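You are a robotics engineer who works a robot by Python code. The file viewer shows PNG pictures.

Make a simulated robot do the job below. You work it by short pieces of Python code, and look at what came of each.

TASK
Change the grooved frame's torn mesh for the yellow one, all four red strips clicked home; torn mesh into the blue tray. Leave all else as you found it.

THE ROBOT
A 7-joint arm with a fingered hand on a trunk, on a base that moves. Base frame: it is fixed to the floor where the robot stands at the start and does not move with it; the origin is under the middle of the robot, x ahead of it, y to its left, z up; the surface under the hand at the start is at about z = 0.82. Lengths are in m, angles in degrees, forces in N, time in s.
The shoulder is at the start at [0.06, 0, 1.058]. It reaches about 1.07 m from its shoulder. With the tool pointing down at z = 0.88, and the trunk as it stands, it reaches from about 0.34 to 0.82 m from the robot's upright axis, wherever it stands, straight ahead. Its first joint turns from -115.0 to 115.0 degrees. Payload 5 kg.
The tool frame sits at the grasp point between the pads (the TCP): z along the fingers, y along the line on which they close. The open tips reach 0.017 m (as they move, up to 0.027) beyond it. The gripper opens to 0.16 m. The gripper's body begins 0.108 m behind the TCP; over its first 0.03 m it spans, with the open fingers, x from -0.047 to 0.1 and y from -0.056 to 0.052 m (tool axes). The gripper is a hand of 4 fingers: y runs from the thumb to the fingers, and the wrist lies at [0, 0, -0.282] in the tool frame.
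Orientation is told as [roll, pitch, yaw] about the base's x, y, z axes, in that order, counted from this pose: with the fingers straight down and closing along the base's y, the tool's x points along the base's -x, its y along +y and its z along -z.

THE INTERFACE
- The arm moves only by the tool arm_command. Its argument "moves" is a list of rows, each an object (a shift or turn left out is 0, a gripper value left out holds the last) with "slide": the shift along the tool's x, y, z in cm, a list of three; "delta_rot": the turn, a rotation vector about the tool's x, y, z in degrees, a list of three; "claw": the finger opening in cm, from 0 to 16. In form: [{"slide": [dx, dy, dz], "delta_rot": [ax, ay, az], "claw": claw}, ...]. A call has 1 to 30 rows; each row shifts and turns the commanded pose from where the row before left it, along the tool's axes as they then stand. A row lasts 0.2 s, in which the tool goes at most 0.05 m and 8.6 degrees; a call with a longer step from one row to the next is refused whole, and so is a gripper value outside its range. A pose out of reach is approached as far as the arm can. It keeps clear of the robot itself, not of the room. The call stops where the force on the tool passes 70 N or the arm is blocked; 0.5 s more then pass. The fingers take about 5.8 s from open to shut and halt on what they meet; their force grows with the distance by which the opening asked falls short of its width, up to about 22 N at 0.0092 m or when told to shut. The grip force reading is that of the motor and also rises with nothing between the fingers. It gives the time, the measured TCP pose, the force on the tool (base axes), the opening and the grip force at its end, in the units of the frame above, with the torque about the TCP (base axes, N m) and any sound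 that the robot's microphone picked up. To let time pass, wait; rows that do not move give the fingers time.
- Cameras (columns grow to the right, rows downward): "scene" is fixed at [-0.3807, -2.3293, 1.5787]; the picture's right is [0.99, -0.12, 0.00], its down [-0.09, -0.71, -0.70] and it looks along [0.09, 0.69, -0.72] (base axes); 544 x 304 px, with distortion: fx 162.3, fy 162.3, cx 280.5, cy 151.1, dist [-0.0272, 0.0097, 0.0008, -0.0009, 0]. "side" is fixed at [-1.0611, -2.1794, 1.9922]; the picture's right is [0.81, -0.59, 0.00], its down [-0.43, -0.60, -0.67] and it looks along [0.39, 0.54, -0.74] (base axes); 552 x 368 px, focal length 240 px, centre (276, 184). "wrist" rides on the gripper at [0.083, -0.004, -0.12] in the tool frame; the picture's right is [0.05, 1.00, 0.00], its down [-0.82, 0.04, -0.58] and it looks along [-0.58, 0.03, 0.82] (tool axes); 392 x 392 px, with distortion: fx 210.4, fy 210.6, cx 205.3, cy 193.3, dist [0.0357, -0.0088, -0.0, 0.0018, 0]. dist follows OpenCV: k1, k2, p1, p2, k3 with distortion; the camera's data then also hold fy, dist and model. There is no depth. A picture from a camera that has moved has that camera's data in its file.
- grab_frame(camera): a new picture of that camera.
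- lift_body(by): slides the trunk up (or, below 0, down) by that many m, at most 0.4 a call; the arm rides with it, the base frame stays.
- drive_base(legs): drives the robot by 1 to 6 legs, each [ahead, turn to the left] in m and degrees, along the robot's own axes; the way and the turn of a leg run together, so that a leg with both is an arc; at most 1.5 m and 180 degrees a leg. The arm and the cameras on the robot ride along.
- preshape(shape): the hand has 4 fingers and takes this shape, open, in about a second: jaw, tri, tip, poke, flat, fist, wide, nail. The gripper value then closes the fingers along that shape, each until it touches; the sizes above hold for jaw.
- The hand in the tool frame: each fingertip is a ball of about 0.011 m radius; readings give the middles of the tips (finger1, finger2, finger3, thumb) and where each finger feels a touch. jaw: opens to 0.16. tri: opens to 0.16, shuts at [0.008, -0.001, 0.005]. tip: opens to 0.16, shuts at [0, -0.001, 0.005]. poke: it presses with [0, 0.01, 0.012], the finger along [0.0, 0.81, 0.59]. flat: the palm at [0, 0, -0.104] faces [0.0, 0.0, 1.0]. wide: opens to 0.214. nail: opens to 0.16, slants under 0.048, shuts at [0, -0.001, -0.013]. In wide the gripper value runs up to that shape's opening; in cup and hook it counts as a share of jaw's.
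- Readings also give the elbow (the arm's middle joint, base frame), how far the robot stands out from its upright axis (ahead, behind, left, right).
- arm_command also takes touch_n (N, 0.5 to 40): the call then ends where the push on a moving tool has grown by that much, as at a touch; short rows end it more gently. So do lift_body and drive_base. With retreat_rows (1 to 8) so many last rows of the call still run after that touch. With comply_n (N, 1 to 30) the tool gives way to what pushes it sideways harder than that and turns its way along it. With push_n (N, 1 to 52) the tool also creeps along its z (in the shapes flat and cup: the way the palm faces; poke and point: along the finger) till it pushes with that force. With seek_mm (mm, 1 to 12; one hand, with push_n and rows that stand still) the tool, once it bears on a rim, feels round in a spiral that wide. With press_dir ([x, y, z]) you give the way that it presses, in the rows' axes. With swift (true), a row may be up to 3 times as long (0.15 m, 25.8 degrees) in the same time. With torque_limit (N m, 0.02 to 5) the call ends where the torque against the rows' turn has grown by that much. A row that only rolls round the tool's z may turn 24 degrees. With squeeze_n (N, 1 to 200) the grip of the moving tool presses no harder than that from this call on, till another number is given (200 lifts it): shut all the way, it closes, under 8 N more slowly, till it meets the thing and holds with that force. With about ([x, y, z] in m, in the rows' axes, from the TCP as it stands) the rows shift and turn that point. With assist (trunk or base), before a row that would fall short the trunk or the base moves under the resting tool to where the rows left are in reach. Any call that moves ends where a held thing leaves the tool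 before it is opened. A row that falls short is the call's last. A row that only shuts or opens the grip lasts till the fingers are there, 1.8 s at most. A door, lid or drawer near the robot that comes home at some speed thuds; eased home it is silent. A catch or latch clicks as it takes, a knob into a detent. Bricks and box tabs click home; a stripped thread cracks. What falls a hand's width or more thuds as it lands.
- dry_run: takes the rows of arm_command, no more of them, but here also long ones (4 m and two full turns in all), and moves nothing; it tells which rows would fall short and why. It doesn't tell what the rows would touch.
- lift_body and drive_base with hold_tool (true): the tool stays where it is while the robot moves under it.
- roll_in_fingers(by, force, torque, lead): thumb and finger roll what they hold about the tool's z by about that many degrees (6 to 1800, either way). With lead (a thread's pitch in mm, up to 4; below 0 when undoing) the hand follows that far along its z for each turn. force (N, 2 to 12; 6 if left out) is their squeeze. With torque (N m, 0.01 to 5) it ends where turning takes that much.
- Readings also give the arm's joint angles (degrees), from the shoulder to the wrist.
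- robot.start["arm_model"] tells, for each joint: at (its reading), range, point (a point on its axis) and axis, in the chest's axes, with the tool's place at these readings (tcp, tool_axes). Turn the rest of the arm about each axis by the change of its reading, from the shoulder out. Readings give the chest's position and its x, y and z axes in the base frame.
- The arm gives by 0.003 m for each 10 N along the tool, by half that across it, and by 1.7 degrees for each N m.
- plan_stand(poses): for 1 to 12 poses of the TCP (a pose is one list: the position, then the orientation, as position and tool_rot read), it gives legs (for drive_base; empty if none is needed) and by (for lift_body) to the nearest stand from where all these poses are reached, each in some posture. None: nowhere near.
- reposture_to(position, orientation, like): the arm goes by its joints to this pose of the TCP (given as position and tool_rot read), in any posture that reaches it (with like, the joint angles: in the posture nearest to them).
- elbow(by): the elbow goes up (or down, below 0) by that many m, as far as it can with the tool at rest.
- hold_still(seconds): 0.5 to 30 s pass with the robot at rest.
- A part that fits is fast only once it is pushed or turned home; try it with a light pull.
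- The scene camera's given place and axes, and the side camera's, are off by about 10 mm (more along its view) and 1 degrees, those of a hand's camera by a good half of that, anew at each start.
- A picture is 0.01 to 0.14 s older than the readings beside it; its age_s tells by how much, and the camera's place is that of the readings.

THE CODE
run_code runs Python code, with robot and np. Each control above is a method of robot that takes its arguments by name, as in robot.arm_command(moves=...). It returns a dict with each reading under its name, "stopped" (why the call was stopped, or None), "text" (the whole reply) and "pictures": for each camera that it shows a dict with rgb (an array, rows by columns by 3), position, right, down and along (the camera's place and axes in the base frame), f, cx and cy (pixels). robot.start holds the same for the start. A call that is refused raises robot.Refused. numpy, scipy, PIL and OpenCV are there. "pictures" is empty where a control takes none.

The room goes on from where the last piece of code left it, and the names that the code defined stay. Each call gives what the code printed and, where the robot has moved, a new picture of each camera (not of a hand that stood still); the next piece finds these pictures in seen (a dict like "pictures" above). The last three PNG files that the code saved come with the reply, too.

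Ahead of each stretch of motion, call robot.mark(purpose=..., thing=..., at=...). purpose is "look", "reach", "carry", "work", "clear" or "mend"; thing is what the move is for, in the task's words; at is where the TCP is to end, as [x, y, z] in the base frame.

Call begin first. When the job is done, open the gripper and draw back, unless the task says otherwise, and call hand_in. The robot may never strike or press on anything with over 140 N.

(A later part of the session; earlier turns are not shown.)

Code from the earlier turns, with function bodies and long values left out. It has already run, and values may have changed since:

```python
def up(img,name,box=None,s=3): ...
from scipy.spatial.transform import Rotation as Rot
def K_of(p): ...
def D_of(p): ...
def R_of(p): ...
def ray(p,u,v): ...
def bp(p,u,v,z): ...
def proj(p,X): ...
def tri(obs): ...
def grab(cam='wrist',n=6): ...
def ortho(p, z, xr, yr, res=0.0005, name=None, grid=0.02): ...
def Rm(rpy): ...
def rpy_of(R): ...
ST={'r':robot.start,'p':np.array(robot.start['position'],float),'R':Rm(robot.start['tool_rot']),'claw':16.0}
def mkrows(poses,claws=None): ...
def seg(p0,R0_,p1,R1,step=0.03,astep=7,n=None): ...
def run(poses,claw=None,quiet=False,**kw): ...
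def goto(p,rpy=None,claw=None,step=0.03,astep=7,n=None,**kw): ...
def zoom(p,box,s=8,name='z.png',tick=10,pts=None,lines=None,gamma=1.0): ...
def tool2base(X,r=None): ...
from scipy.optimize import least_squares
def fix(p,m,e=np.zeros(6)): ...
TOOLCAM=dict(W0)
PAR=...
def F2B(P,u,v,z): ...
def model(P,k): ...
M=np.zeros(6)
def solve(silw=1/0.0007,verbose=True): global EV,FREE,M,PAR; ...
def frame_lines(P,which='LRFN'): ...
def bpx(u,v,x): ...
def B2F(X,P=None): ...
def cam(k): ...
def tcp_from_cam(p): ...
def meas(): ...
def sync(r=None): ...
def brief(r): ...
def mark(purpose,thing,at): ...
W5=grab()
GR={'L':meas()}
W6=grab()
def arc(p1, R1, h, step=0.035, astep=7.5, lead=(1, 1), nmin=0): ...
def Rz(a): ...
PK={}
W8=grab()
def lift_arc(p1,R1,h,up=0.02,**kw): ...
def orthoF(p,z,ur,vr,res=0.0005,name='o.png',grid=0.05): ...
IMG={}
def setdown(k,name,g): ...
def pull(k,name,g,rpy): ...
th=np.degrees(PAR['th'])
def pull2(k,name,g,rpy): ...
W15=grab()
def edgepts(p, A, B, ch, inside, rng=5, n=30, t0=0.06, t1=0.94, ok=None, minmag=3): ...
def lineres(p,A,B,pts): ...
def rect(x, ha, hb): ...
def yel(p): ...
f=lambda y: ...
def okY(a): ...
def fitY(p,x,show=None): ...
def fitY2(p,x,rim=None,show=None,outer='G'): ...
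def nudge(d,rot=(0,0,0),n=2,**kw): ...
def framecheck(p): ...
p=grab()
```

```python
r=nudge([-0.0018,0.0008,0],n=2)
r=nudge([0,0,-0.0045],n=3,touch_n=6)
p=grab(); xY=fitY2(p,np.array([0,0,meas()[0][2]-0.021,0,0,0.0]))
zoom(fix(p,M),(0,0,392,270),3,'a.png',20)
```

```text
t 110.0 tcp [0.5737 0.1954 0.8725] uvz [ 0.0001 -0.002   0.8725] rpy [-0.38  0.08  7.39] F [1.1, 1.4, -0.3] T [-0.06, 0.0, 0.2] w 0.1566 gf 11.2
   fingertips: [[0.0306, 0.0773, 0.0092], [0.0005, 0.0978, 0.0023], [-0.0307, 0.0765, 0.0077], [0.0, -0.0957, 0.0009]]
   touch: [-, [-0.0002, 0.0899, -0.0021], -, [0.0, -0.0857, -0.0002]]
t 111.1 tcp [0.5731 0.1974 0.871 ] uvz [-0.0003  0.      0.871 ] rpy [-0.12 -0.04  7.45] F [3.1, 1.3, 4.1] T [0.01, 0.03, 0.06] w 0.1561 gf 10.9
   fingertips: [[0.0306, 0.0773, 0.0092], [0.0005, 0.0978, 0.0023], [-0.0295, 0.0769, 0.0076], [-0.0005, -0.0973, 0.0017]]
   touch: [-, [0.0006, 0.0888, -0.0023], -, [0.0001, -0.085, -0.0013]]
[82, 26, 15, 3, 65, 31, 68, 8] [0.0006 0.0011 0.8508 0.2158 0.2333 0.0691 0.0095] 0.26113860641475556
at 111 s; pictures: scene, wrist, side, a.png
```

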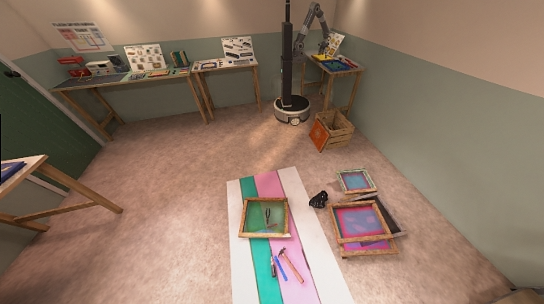

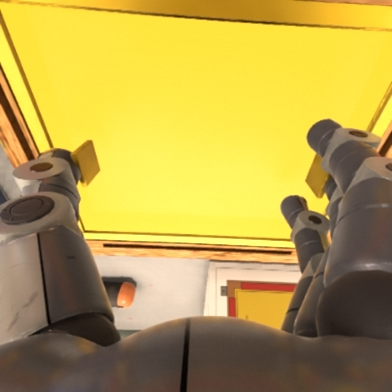

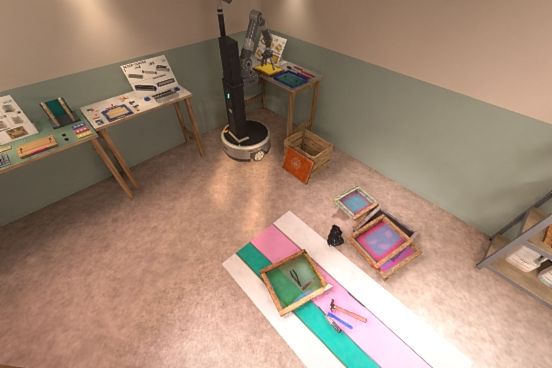

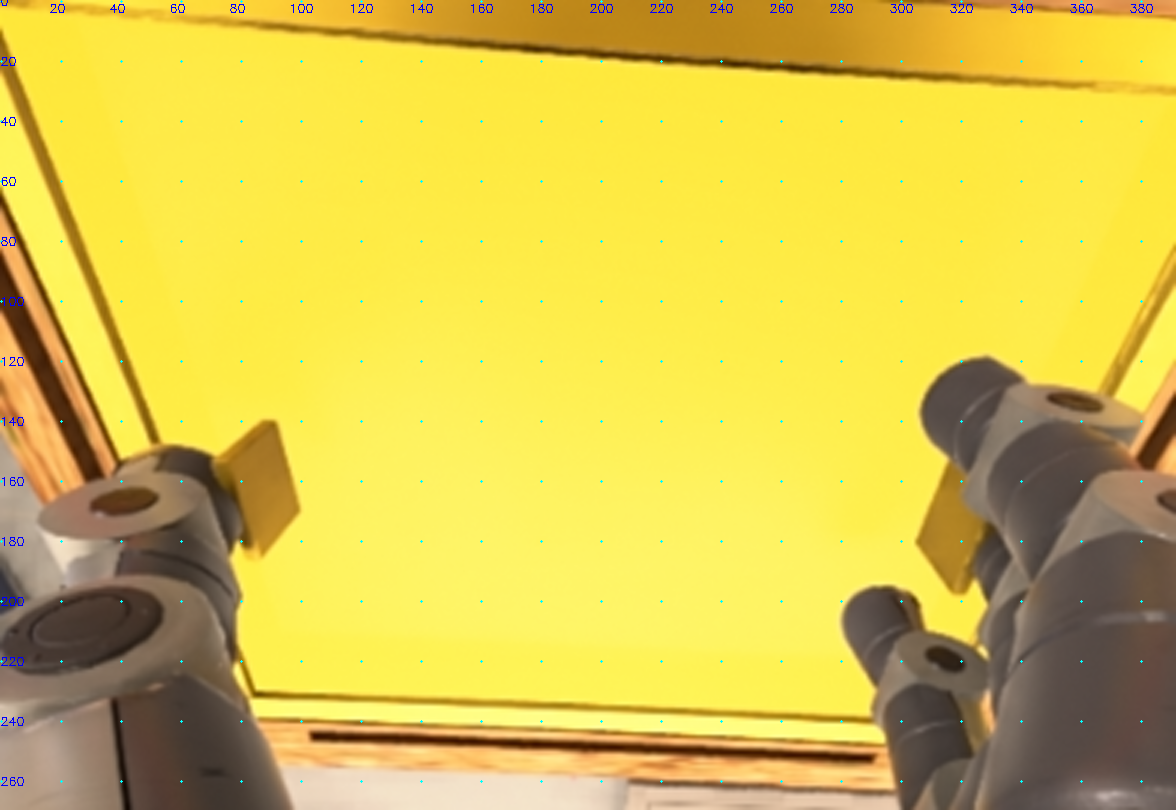

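```python
mark('clear','yellow mesh',ST['p']+[0,0,0.055])
r=run([(ST['p']+[0,0,0.001],ST['R'])]*4,claw=18.8,squeeze_n=200)
r=goto(ST['p']+Rz(th)@np.array([0,0,0.058]),n=3)
W18=grab(); zoom(fix(W18,M),(0,0,392,270),3,'a.png',20)
def fitS(p,x0,half,show=None):
    # strip top face in tool axes: x centre, y, z, yaw(deg)
    c=fix(TOOLCAM,M); c['rgb']=p['rgb']; a=p['rgb']; ch=255*(1-(a[...,1]+5)/(a[...,0]+5))
    def lines(x):
        R=Rz(x[3]); C=[x[:3]+R@np.array([i*half,j*.011,0]) for i,j in[(1,1),(1,-1),(-1,-1),(-1,1)]]
        return [(C[i],C[(i+1)%4]) for i in range(4)]
    x=np.array(x0,float)
    for rng in(9,3):
        L=lines(x); E=[edgepts(c,A,B,ch,x[:3],rng,n=60 if i%2 else 8,t0=.03 if i%2 else .25,t1=.97 if i%2 else .75,minmag=8) for i,(A,B) in enumerate(L)]
        E[0]=E[0][:0]
        f=lambda y:np.concatenate([lineres(c,A,B,e) for (A,B),e in zip(lines(y),E)])
        s=least_squares(f,x,loss='cauchy',f_scale=.4 if rng<5 else 3,x_scale=[.001,.001,.001,1]); x=s.x
    if show: zoom(c,(120,0,280,300),4,show,10,lines=lines(x))
    return x
IMG['Lin'],IMG['Lout'],IMG['Lpark']=W5,W6,W8
HALF=dict(L=.065,R=.065,F=.1,N=.1); X0=dict(L=-.024,R=-.023,F=.003,N=0)
for k in 'LRFN':
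    for s_ in('in','out','park'): print(k,s_,fitS(IMG[k+s_],[X0[k],0,.003,0],HALF[k]))
print({k:(B2F(v[0]),rpy_of(v[1])) for k,v in PK.items()})
print({k:(B2F(v[0]),rpy_of(v[1])) for k,v in GR.items()})
```

```text
t 112.4 tcp [0.5713 0.1954 0.8694] uvz [-0.0023 -0.0017  0.8694] rpy [-0.18  0.04  7.43] F [0.8, 0.3, 0.2] T [0.0, -0.02, -0.01] w 0.1874 gf 0.0
   mean force: [0.23, 0.02, 0.21]
   fingertips: [[0.0298, 0.1042, -0.0016], [0.0004, 0.1066, -0.0048], [-0.0302, 0.1043, -0.0025], [0.0004, -0.1081, -0.0052]]
t 113.4 tcp [0.5719 0.1963 0.9292] uvz [-0.0016 -0.0009  0.9292] rpy [-0.13 -0.08  7.45] F [-0.3, -1.0, 0.0] T [0.0, 0.0, 0.0] w 0.1886 gf 0.1
   fingertips: [[0.0298, 0.1042, -0.0016], [0.0003, 0.1052, -0.0028], [-0.0302, 0.1043, -0.0025], [0.0004, -0.1081, -0.0052]]
L in [-0.0165  0.0006 -0.0022 -0.0304]
L out [-0.0177  0.0001 -0.001  -0.0156]
L park [-0.0207  0.0005  0.0012 -0.0277]
R in [-0.017  -0.0009 -0.0021  0.5073]
R out [-0.0168 -0.0008 -0.0017  0.4418]
R park [-0.0157 -0.0002 -0.0029  0.8046]
F in [ 0.0095  0.0003 -0.0006  0.2166]
F out [ 0.0129  0.0004 -0.0026  0.14  ]
F park [0.0074 0.0011 0.0011 0.1954]
N in [ 0.0087 -0.0008 -0.0031 -0.2387]
N out [ 0.006  -0.0004 -0.0014 -0.0581]
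N park [ 0.0032 -0.0012  0.0007 -0.2593]
{'L': (array([0.1072, 0.2823, 0.8468]), array([ -1.0859,  -0.3267, -82.2428])), 'F': (array([ 0.1919, -0.3881,  0.8441]), array([ -0.9406,  -0.0705, -82.247 ])), 'N': (array([ 0.2563, -0.3882,  0.8431]), array([  2.3244,   0.3117, -82.2629])), 'R': (array([ 0.2874, -0.1822,  0.8446]), array([ -0.8445,  -0.1726, -82.0866]))}
{'L': (array([-0.0244,  0.1309,  0.8634]), array([-0.8493, -0.2335,  7.5824])), 'F': (array([ 0.1018, -0.0046,  0.864 ]), array([ -0.7115,  -0.0682, -82.2669])), 'N': (array([-0.103 , -0.0019,  0.8643]), array([  2.6362,   0.3852, -82.2774])), 'R': (array([ 0.0227, -0.1324,  0.864 ]), array([  -0.9557,    0.0142, -172.3492])), 'G': (array([-0.0019, -0.001 ,  0.8713]), array([-0.0908,  0.3467,  7.9376])), 'Y': (array([-0.0254,  0.3234,  0.8457]), array([-0.0101,  0.0064,  5.5595]))}
at 113 s; pictures: scene, wrist, side, a.png
```

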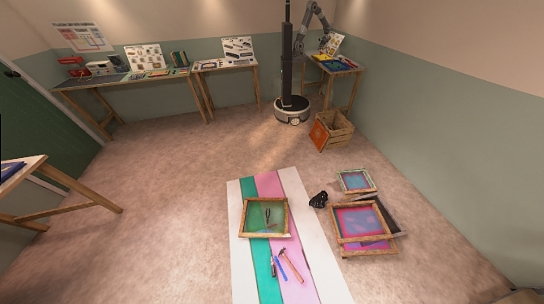

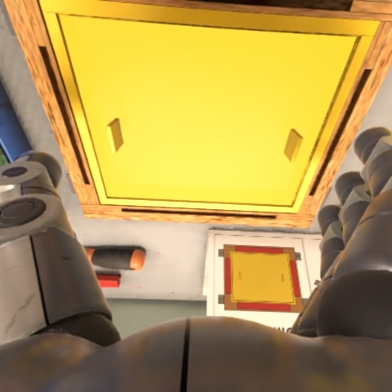

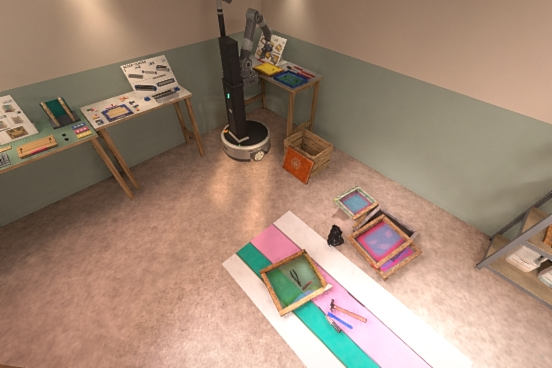

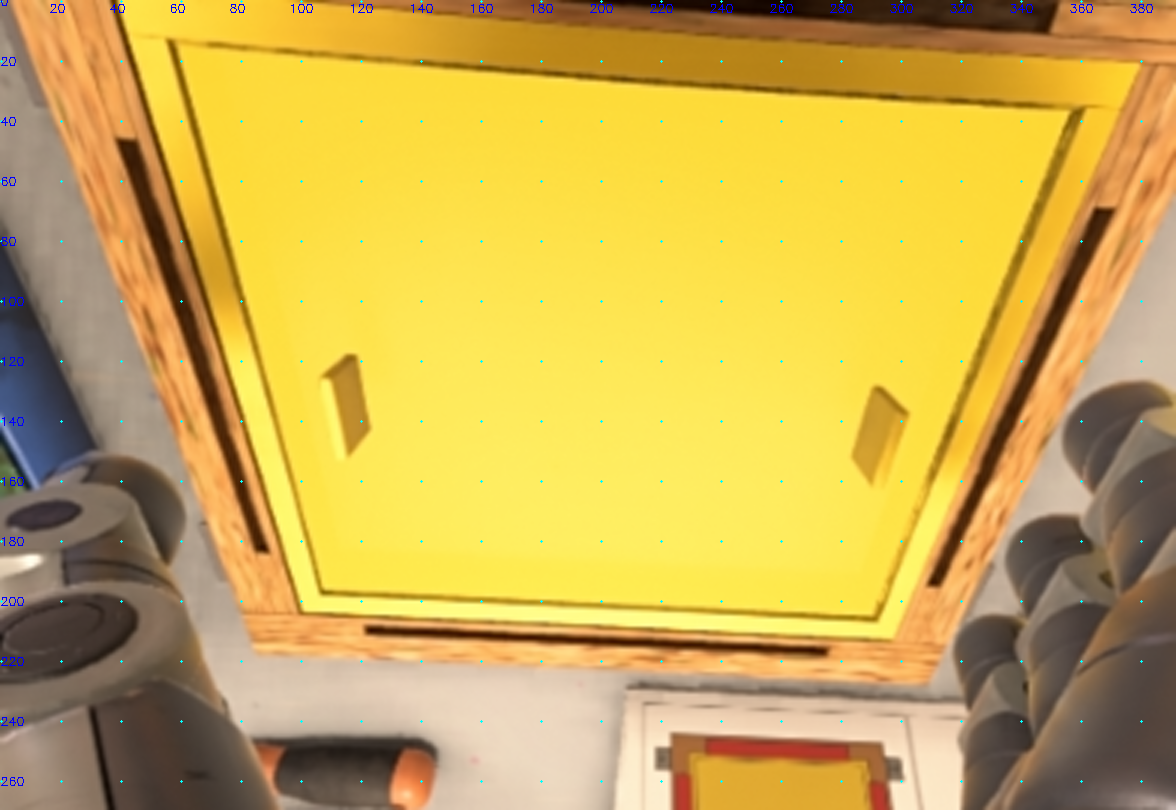

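```python
def redch(p): a=p['rgb']; return 255*(1-(a[...,1]+5)/(a[...,0]+5))
def fitS2(p,ztop,half,xc,show=None,Rs=None):
    # level strip at known height; returns centre (x from near end, x from far end, y) in tool axes and yaw relative to the tool
    c=fix(p,M); tp,tR=tcp_from_cam(p); yaw=rpy_of(tR)[2]; Rl=Rm([0,0,yaw]); ch=redch(p)
    def lines(x):
        R=Rl@Rz(-x[3]); o=np.r_[tp[:2],ztop]+Rl@np.array([0,x[2],0])
        C=[o+R@np.array([(x[0]+half) if i>0 else (x[1]-half),j*x[4],0]) for i,j in[(1,1),(1,-1),(-1,-1),(-1,1)]]
        return [(C[i],C[(i+1)%4]) for i in range(4)],o
    x=np.array([xc,xc,0,0,.011])
    for rng in(10,3):
        L,o=lines(x); E=[edgepts(c,A,B,ch,o,rng,n=60 if i%2 else 10,t0=.03 if i%2 else .12,t1=.97 if i%2 else .88,minmag=8) for i,(A,B) in enumerate(L)]
        f=lambda y:np.concatenate([lineres(c,A,B,e) for (A,B),e in zip(lines(y)[0],E)])
        s=least_squares(f,x,loss='cauchy',f_scale=.4 if rng<5 else 3,x_scale=[.001,.001,.001,1,.001]); x=s.x
    L,o=lines(x)
    if show: zoom(c,(120,0,280,300),4,show,10,lines=L)
    print('strip xn,xf,y,yaw,w',x,'near end',B2F((L[0][0]+L[0][1])/2),'far end',B2F((L[2][0]+L[2][1])/2))
    return x
for k in 'LRFN': fitS2(IMG[k+'in'],0.8612,HALF[k],X0[k])
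g=F2B(PAR,0.2555,-0.361,0.845)
mark('reach','near long red strip',g)
r=robot.preshape(shape='jaw'); ST['r']=r; sync()
path=arc(g+[0,0,0.04],Rm([1.5,0,th-90]),0.945,step=0.026,astep=6)
print(len(path))
r=run(path,claw=3.6)
x=fitS2(grab(),0.8405,.1,-.025,'a.png')
```

```text
strip xn,xf,y,yaw,w [-0.0214 -0.0224  0.0007  0.0343  0.0114] near end [-0.068   0.1317  0.8612] far end [0.0631 0.1314 0.8612]
strip xn,xf,y,yaw,w [-0.0215 -0.0231 -0.0006 -0.4885  0.0114] near end [ 0.0662 -0.1322  0.8612] far end [-0.0654 -0.1308  0.8612]
strip xn,xf,y,yaw,w [-3.6031  0.005   0.0004 -0.2746  0.0115] near end [ 0.0842 -3.5077  0.8612] far end [ 0.1016 -0.0996  0.8612]
strip xn,xf,y,yaw,w [-0.1062  0.0014 -0.0005  0.2042  0.0116] near end [-0.1035 -0.0081  0.8612] far end [-0.1032 -0.1004  0.8612]
18
t 118.3 tcp [ 0.8738 -0.1275  0.8799] uvz [ 0.2539 -0.3624  0.8799] rpy [  1.26   0.17 -82.28] F [0.2, 0.0, 0.6] T [-0.02, -0.01, 0.04] w 0.0378 gf 0.0
   fingertips: [[0.0296, 0.0284, 0.0068], [0.0003, 0.0288, 0.0065], [-0.0307, 0.029, 0.0054], [0.0003, -0.0313, 0.0042]]
strip xn,xf,y,yaw,w [-0.0241 -0.0244  0.0017  0.346   0.0113] near end [ 0.2551 -0.2866  0.8405] far end [ 0.2563 -0.4868  0.8405]
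at 118 s; pictures: scene, wrist, side, a.png
```

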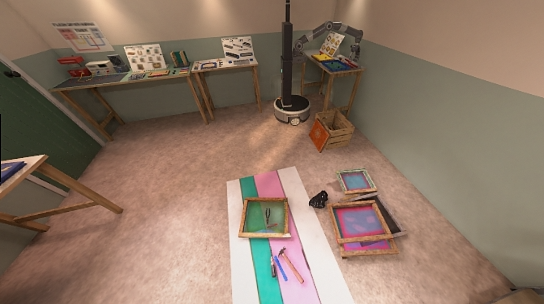

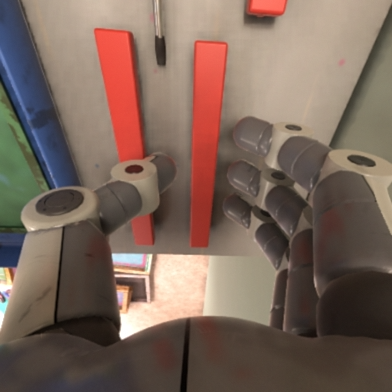

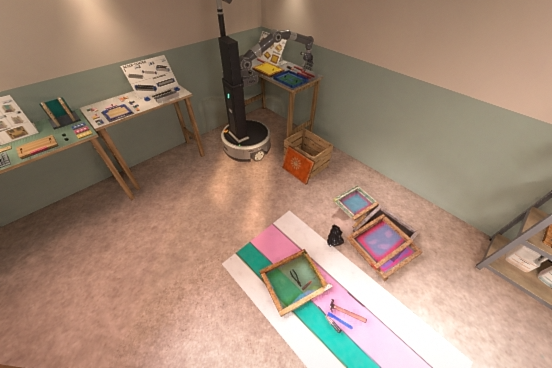

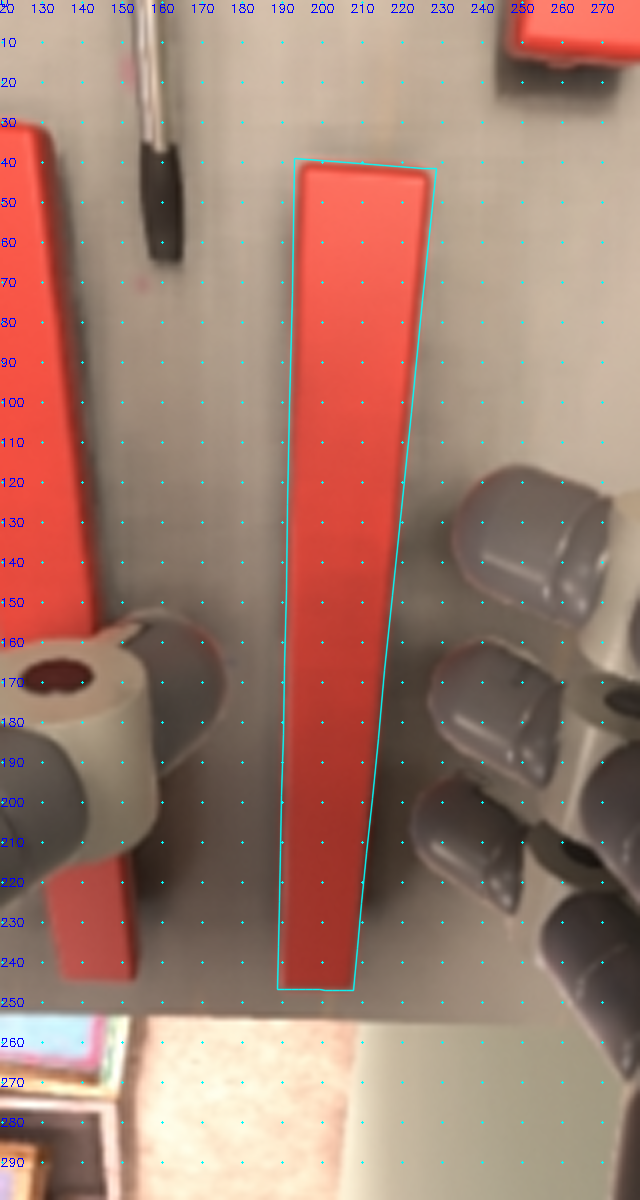

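```python
def take(k,ztop,x):
    tp,_=meas()
    r=nudge([x[2]+0.0001,0,ztop+0.0045-tp[2]],(0,0,x[3]),n=5,claw=3.1)
    x=fitS2(grab(),ztop,HALF[k],x[0]); tp,_=meas(); dz=ztop+0.0045-tp[2]
    d=[x[2]+0.0001 if abs(x[2])>0.0006 else 0,0,dz if abs(dz)>0.0007 else 0]
    if any(d): r=nudge(d,n=1,claw=2.7); x=fitS2(grab(),ztop,HALF[k],x[0])
    r=run([(ST['p'],ST['R'])],claw=0.8)
    IMG[k+'take']=grab(); GR[k+'take']=meas(); x=fitS2(IMG[k+'take'],ztop,HALF[k],x[0],'a.png')
    return x
x=take('N',0.8402,x)
```

```text
t 119.8 tcp [ 0.8775 -0.1254  0.8482] uvz [ 0.2578 -0.3609  0.8482] rpy [  1.25   0.01 -81.75] F [0.2, 0.1, 0.3] T [0.02, 0.0, -0.05] w 0.0303 gf 0.0
   fingertips: [[0.0297, 0.0263, 0.0062], [0.0001, 0.026, 0.006], [-0.0305, 0.0259, 0.0061], [-0.0006, -0.0281, 0.0044]]
strip xn,xf,y,yaw,w [-0.0247 -0.0279 -0.0022 -0.2295  0.0114] near end [ 0.2552 -0.2856  0.8402] far end [ 0.2562 -0.4888  0.8402]
t 120.4 tcp [ 0.8759 -0.1264  0.8433] uvz [ 0.2561 -0.3617  0.8433] rpy [  1.35   0.07 -81.68] F [0.2, -0.4, -0.9] T [-0.02, -0.01, -0.05] w 0.0289 gf 0.0
   fingertips: [[0.0303, 0.0245, 0.0062], [0.0004, 0.024, 0.0062], [-0.03, 0.0242, 0.0053], [-0.0003, -0.0261, 0.0039]]
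strip xn,xf,y,yaw,w [-0.024  -0.0251 -0.0001 -0.4362  0.0115] near end [ 0.2558 -0.2857  0.8402] far end [ 0.2562 -0.4868  0.8402]
t 121.6 tcp [ 0.8762 -0.1266  0.8429] uvz [ 0.2564 -0.3618  0.8429] rpy [  1.35   0.06 -81.67] F [0.5, 0.3, 0.1] T [0.04, -0.01, 0.0] w 0.0195 gf 22.2
   mean force: [0.22, -0.1, 0.34]
   fingertips: [[0.0305, 0.0179, 0.0057], [-0.0005, 0.019, 0.0054], [-0.0296, 0.0185, 0.0067], [-0.0008, -0.0209, 0.0035]]
   touch: [[0.0305, 0.01, 0.0065], [0.0005, 0.01, 0.005], [-0.0298, 0.0117, 0.0061], [-0.0001, -0.0123, 0.004]]
strip xn,xf,y,yaw,w [-0.0238 -0.025  -0.0014  0.4838  0.0113] near end [ 0.2535 -0.2857  0.8402] far end [ 0.2572 -0.4869  0.8402]
at 122 s; pictures: scene, wrist, side, a.png
```

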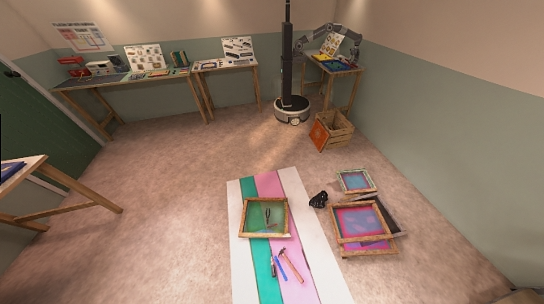

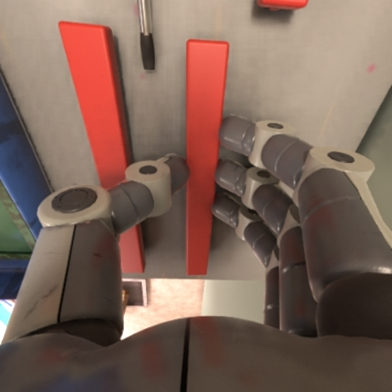

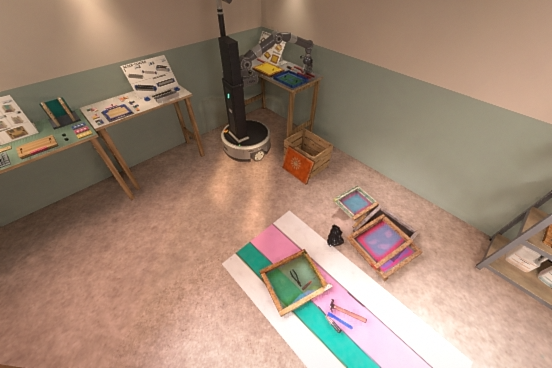

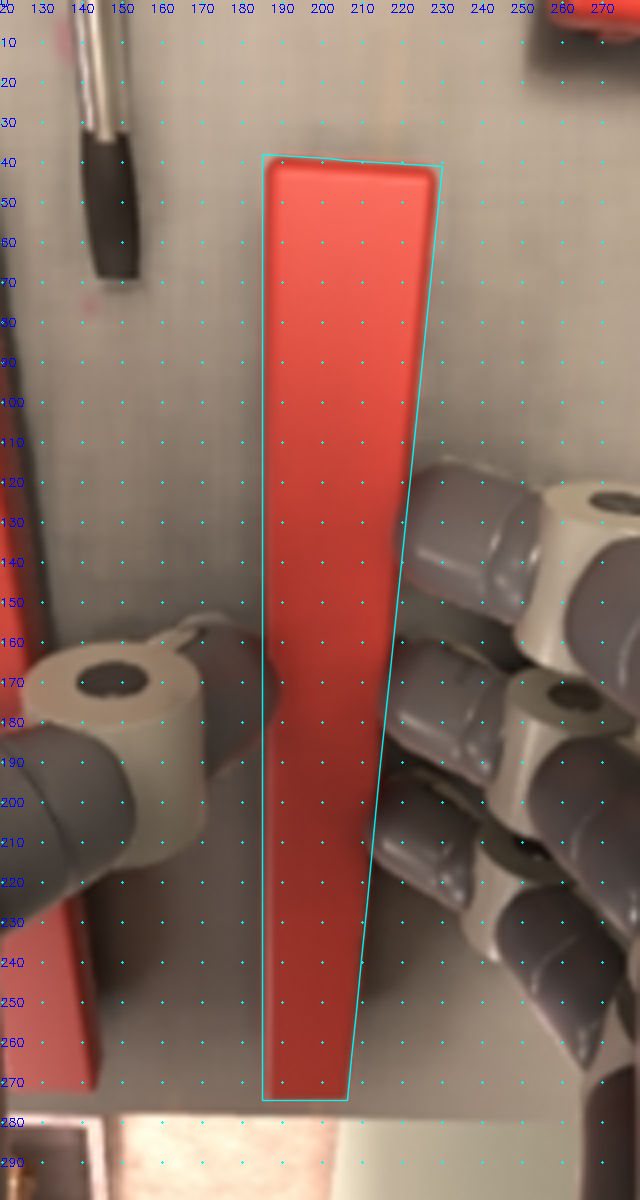

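```python
def carry(k,name,x,uv,yaw,h=0.935,hov=0.022):
    tp,tR=GR[k+'take']; R=Rz(yaw-x[3]-rpy_of(tR)[2])@tR
    g=F2B(PAR,uv[0],uv[1],0.8612+DZ[k])-Rm([0,0,yaw])@np.array([x[0]-0.0006,x[2],0])
    mark('carry',name,g); sync()
    path=lift_arc(g+[0,0,hov+0.012],R,h,up=0.03,step=0.032); path+=[(g+[0,0,hov+0.004],R),(g+[0,0,hov],R)]
    run(path); return g
DZ={'N':0.003}
g=carry('N','near long red strip',x,(-PAR['a'],0),th-90)
p=grab(); x=fitS2(p,meas()[0][2]-DZ['N'],.1,x[0])
def groove_lines(hw=0.0031):
    L=[]
    for u,v,a,b in[(PAR['a'],0,hw,.1008),(-PAR['a'],0,hw,.1008),(0,PAR['b'],.066,hw),(0,-PAR['b'],.066,hw)]:
        L+=rect([u,v,PAR['zf'],0,0,0],a,b)[0]
    return L
zoom(fix(p,M),(140,0,300,300),4,'a.png',10,lines=frame_lines(PAR,'')+groove_lines())
zoom(fix(p,M),(160,0,260,80),10,'b.png',10)
```

```text
t 126.4 tcp [0.47   0.2109 0.8871] uvz [-0.1006  0.0274  0.8871] rpy [  1.41  -0.05 -82.82] F [0.4, 0.3, -1.3] T [0.02, 0.04, 0.01] w 0.0196 gf 22.0
   fingertips: [[0.0305, 0.0179, 0.0057], [-0.0005, 0.019, 0.0054], [-0.0296, 0.0185, 0.0067], [-0.0008, -0.0209, 0.0035]]
   touch: [[0.0297, 0.0099, 0.0062], [0.0005, 0.0104, 0.0048], [-0.0304, 0.0107, 0.0047], [0.0005, -0.0123, 0.0037]]
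strip xn,xf,y,yaw,w [-0.0239 -0.0291 -0.0015  0.5746  0.0111] near end [-0.1021  0.1035  0.8841] far end [-0.1021 -0.1017  0.8841]
at 126 s; pictures: scene, wrist, side, a.png, b.png
```

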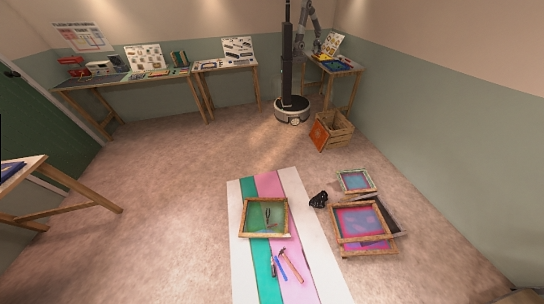

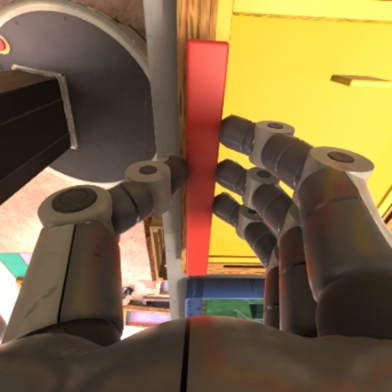

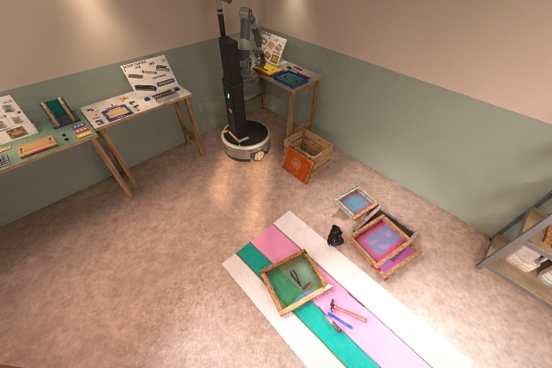

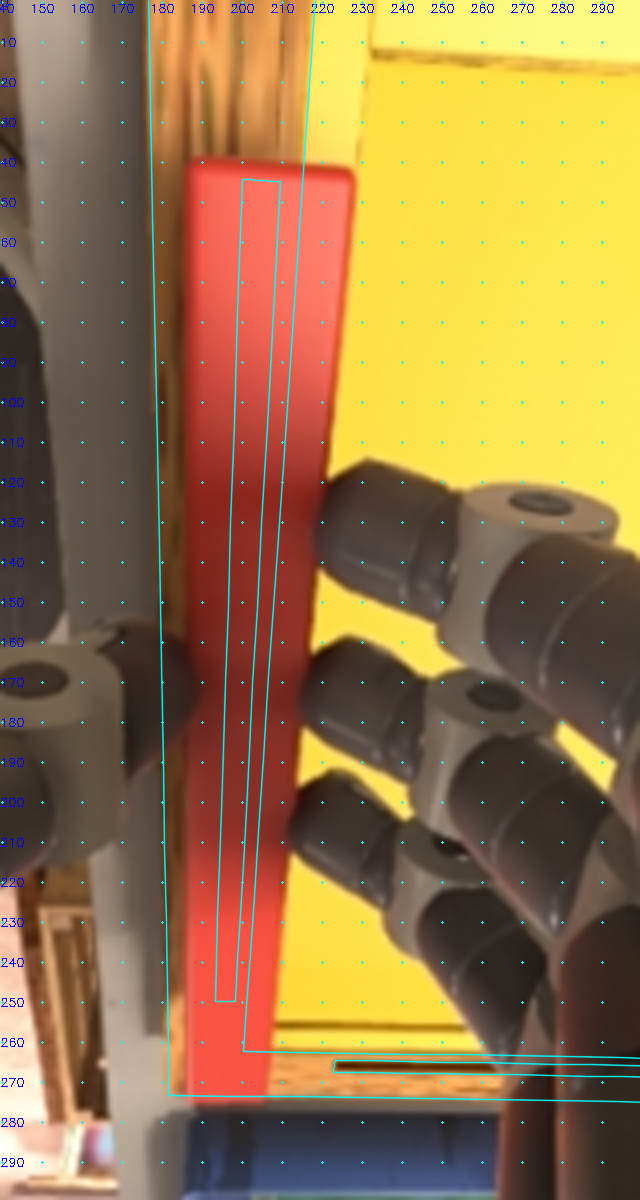

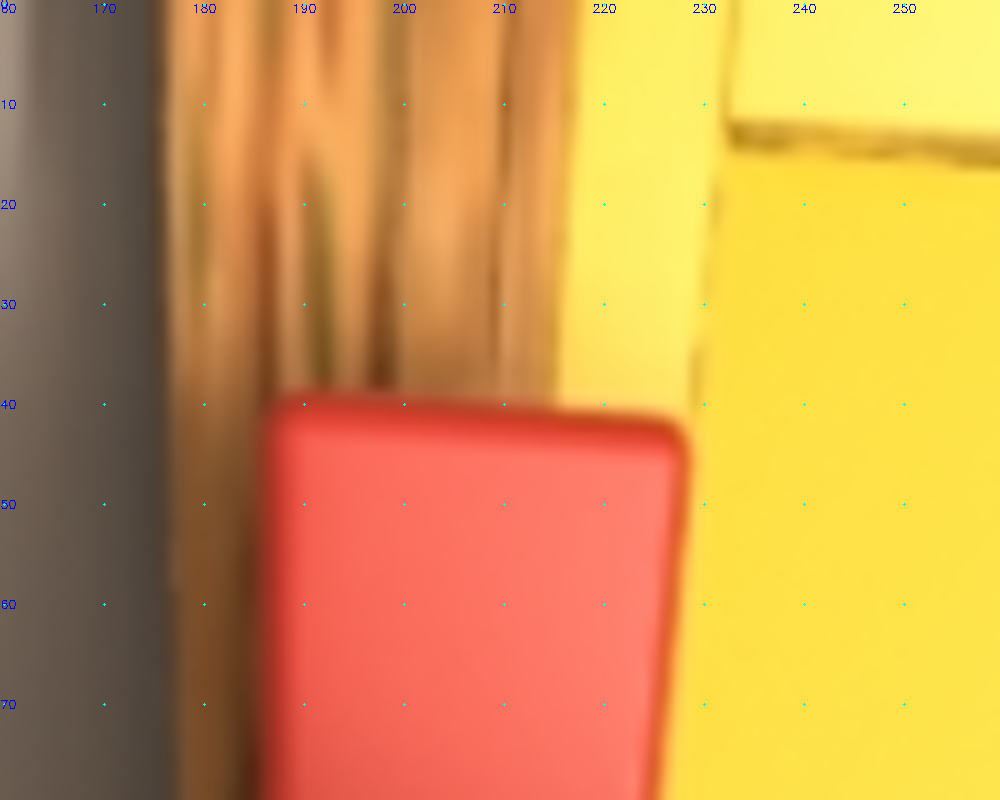

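```python
r=nudge([-0.0008,-0.0028,-0.010],n=3)
p=grab(); x=fitS2(p,meas()[0][2]-DZ['N'],.1,x[0])
zoom(fix(p,M),(160,0,260,80),10,'a.png',10,lines=groove_lines())
r=nudge([0,0,-0.010],n=6,touch_n=3)
p=grab(); x=fitS2(p,meas()[0][2]-DZ['N'],.1,x[0])
zoom(fix(p,M),(140,0,300,300),4,'b.png',10,lines=frame_lines(PAR,'')+groove_lines())
zoom(fix(p,M),(160,0,260,80),10,'c.png',10)
```

```text
t 127.4 tcp [0.4699 0.207  0.8802] uvz [-0.1012  0.0235  0.8802] rpy [  1.41   0.04 -82.85] F [-0.1, -0.2, -0.8] T [0.01, 0.03, 0.0] w 0.0196 gf 22.0
   fingertips: [[0.0305, 0.0179, 0.0057], [-0.0005, 0.019, 0.0054], [-0.0296, 0.0185, 0.0067], [-0.0008, -0.0209, 0.0035]]
   touch: [[0.0304, 0.0107, 0.0067], [0.0001, 0.0095, 0.0041], [-0.0306, 0.0111, 0.0051], [-0.0002, -0.0123, 0.0034]]
strip xn,xf,y,yaw,w [-0.0238 -0.0258 -0.0015  0.5312  0.0112] near end [-0.1026  0.0997  0.8772] far end [-0.1028 -0.1023  0.8772]
t 129.1 tcp [0.4703 0.2085 0.8706] uvz [-0.1006  0.0249  0.8706] rpy [  1.45   0.05 -82.87] F [0.4, 0.0, 0.7] T [0.02, 0.0, -0.03] w 0.0191 gf 21.4
   fingertips: [[0.0305, 0.0179, 0.0057], [-0.001, 0.0181, 0.0065], [-0.0296, 0.0185, 0.0067], [-0.0008, -0.0209, 0.0035]]
   touch: [[0.03, 0.0094, 0.0063], [0.0003, 0.01, 0.0058], [-0.029, 0.0112, 0.0041], [-0.0003, -0.0122, 0.0042]]
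   stopped in row 6: the force on the tool changed by as much as was asked; the commanded pose now lies on the row's line, as far along as the tool got
strip xn,xf,y,yaw,w [-0.0238 -0.0255 -0.0016  0.4828  0.0114] near end [-0.102   0.1011  0.8676] far end [-0.1025 -0.1006  0.8676]
at 129 s; pictures: scene, wrist, side, a.png, b.png, c.png
```

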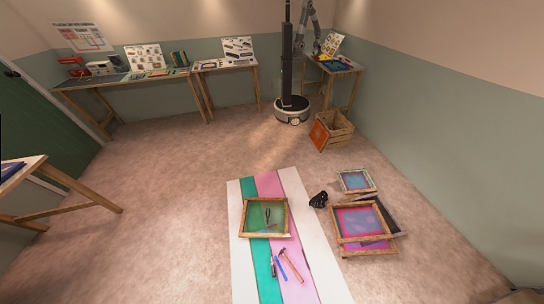

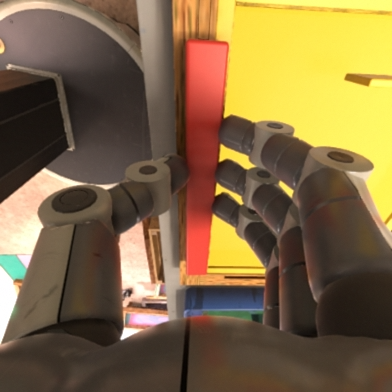

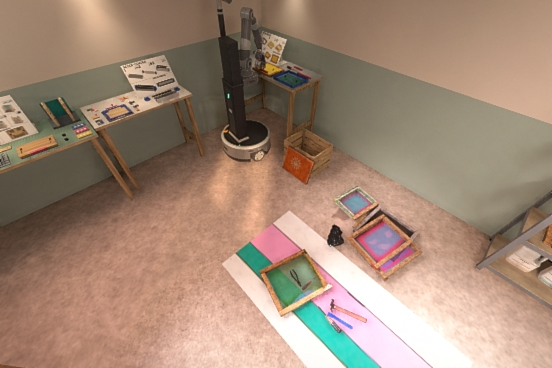

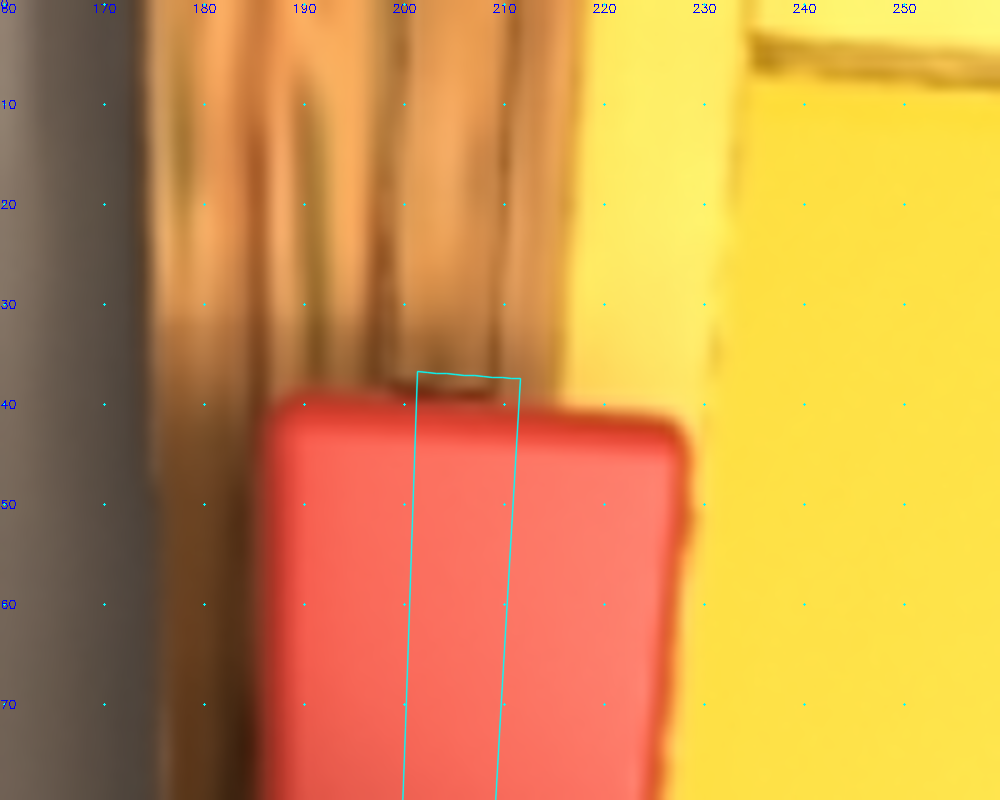

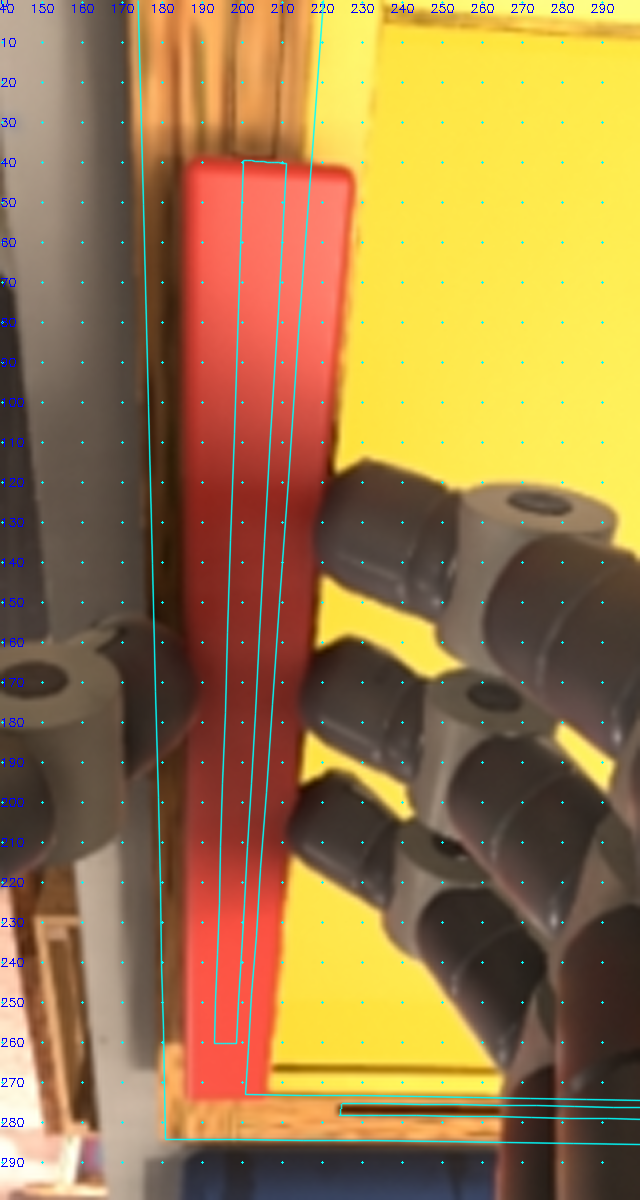

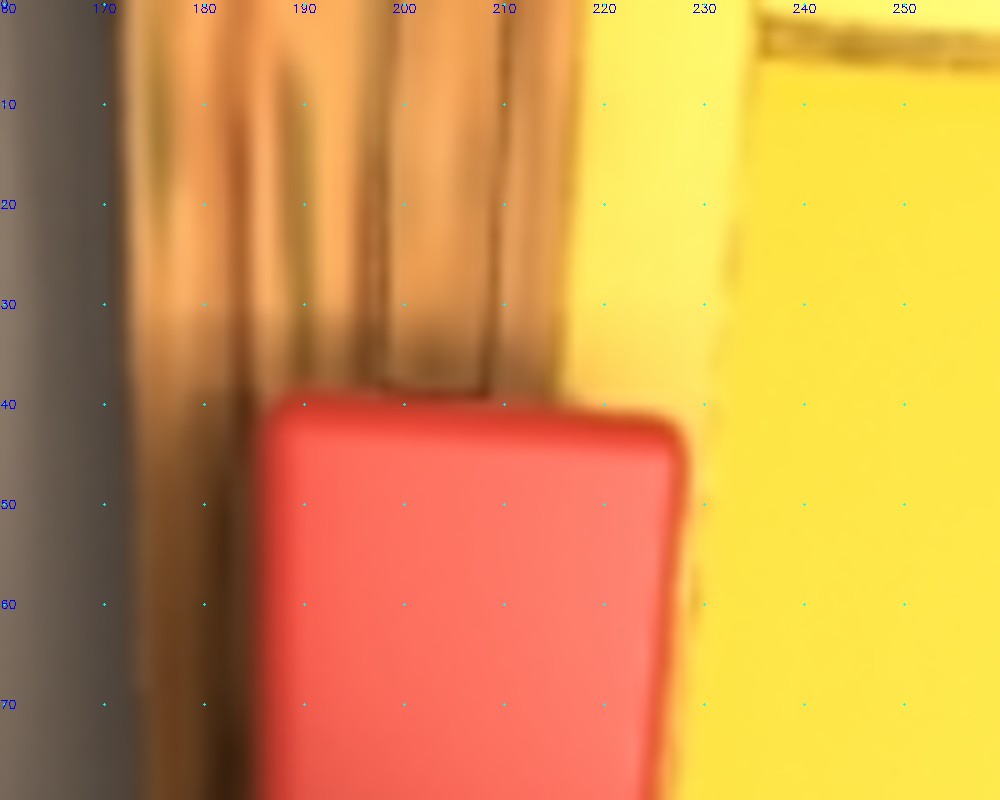

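```python
r=nudge([-0.0024,0,0],(0,0,0.25),n=6,push_n=4)
p=grab(); x=fitS2(p,meas()[0][2]-DZ['N'],.1,x[0])
zoom(fix(p,M),(140,0,300,300),4,'b.png',10,lines=frame_lines(PAR,'')+groove_lines())
zoom(fix(p,M),(160,0,260,80),10,'c.png',10)
```

```text
t 130.7 tcp [0.4688 0.2066 0.865 ] uvz [-0.1023  0.0232  0.865 ] rpy [  1.52   0.01 -82.86] F [0.9, -0.5, 0.8] T [0.05, -0.05, -0.01] w 0.0191 gf 21.9
   fingertips: [[0.0305, 0.0179, 0.0057], [-0.001, 0.0181, 0.0065], [-0.0296, 0.0185, 0.0067], [-0.0008, -0.0209, 0.0035]]
   touch: [[0.0293, 0.0109, 0.0079], [0.0, 0.01, 0.0051], [-0.0298, 0.0107, 0.0054], [0.0, -0.0121, 0.0036]]
strip xn,xf,y,yaw,w [-0.0238 -0.0266 -0.0018  0.523   0.0114] near end [-0.104   0.0994  0.862 ] far end [-0.1044 -0.1034  0.862 ]
at 131 s; pictures: scene, wrist, side, b.png, c.png
```

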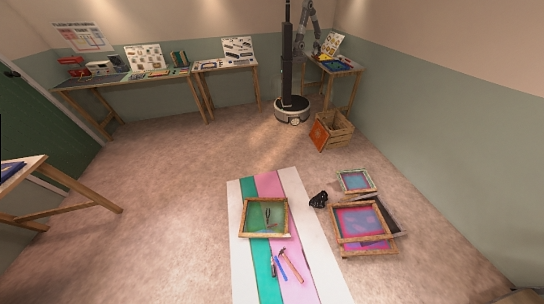

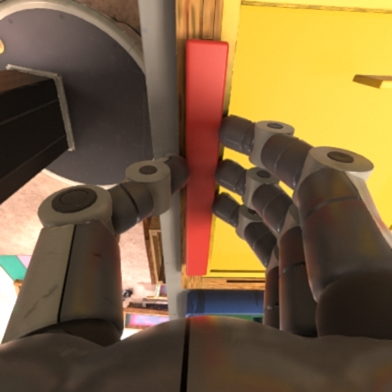

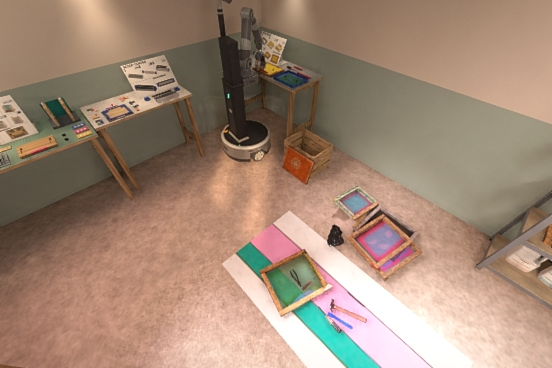

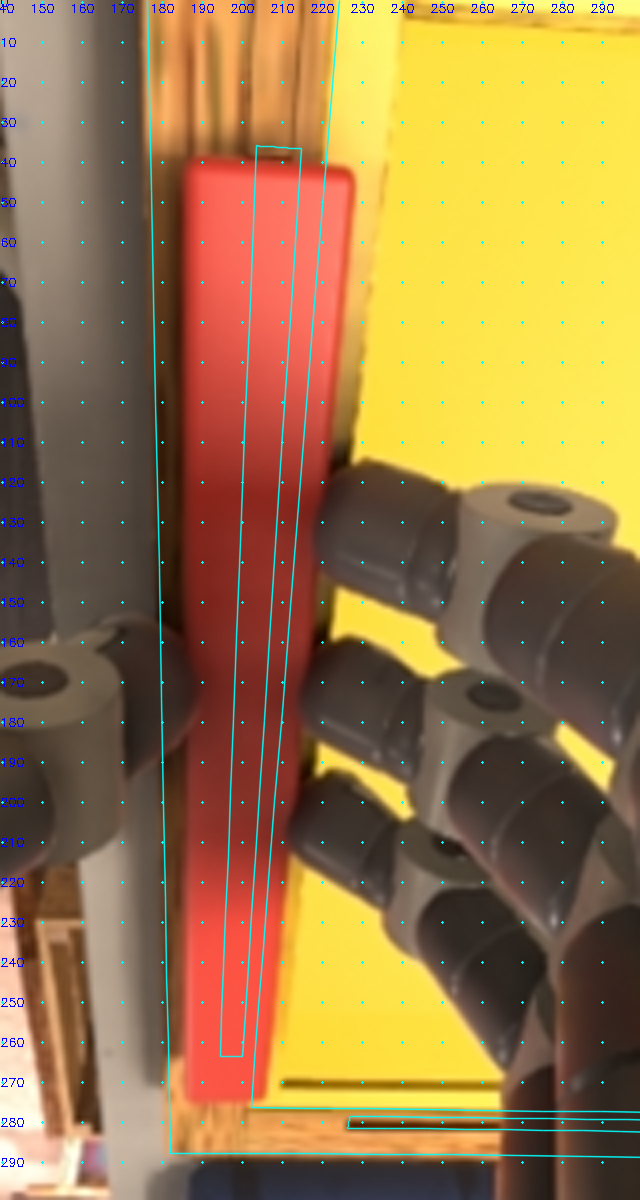

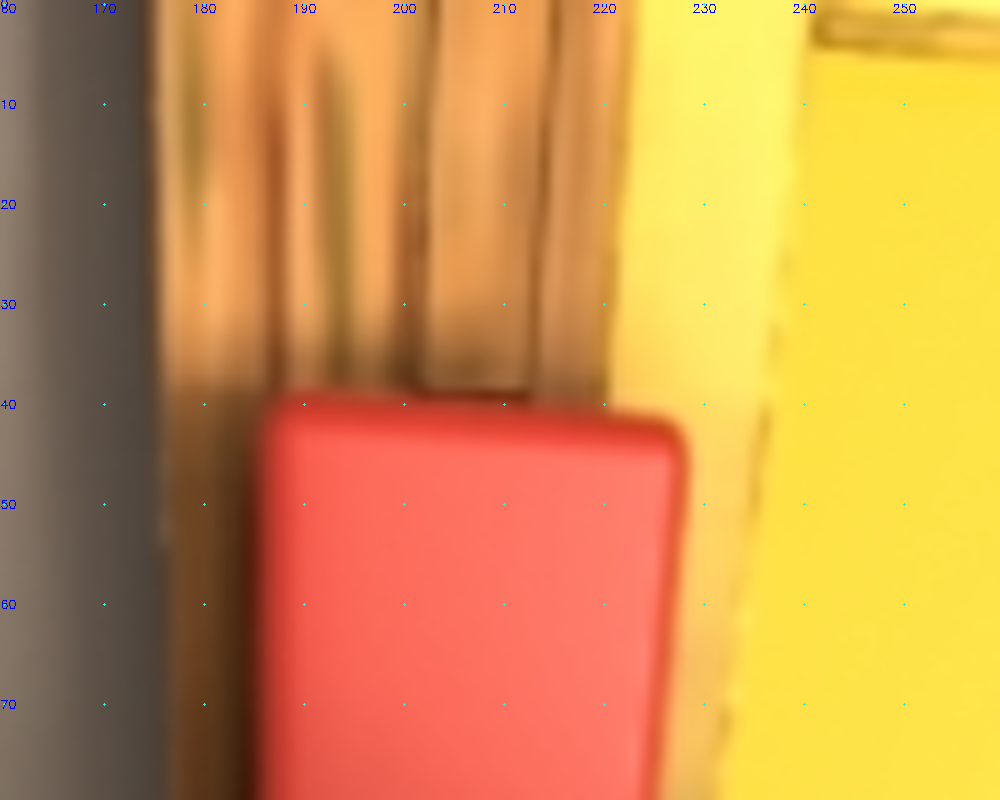

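```python
mark('work','near long red strip',ST['p']+[0,0,-0.003])
r=run([(ST['p'],ST['R'])]*6,push_n=20)
p=grab(); x=fitS2(p,0.8612,.1,x[0])
zoom(fix(p,M),(140,0,300,300),4,'b.png',10,lines=frame_lines(PAR,'N'))
```

```text
t 132.1 tcp [0.4689 0.2072 0.8638] uvz [-0.1022  0.0238  0.8638] rpy [  2.28   0.15 -82.98] F [1.0, -2.5, 19.4] T [0.09, -0.24, -0.04] w 0.0195 gf 21.6
   mean force: [0.2, -2.11, 15.63]
   fingertips: [[0.0299, 0.0169, 0.0051], [-0.0003, 0.0177, 0.0056], [-0.0303, 0.0183, 0.0053], [-0.0001, -0.0222, 0.0028]]
   touch: [[0.0302, 0.0122, 0.0123], [-0.0017, 0.0119, 0.0083], [-0.0308, 0.0136, 0.0113], [-0.0001, -0.011, 0.0036]]
strip xn,xf,y,yaw,w [-0.0238 -0.0254 -0.0024  0.5164  0.0115] near end [-0.1042  0.1001  0.8612] far end [-0.105  -0.1016  0.8612]
at 132 s; pictures: scene, wrist, side, b.png
```

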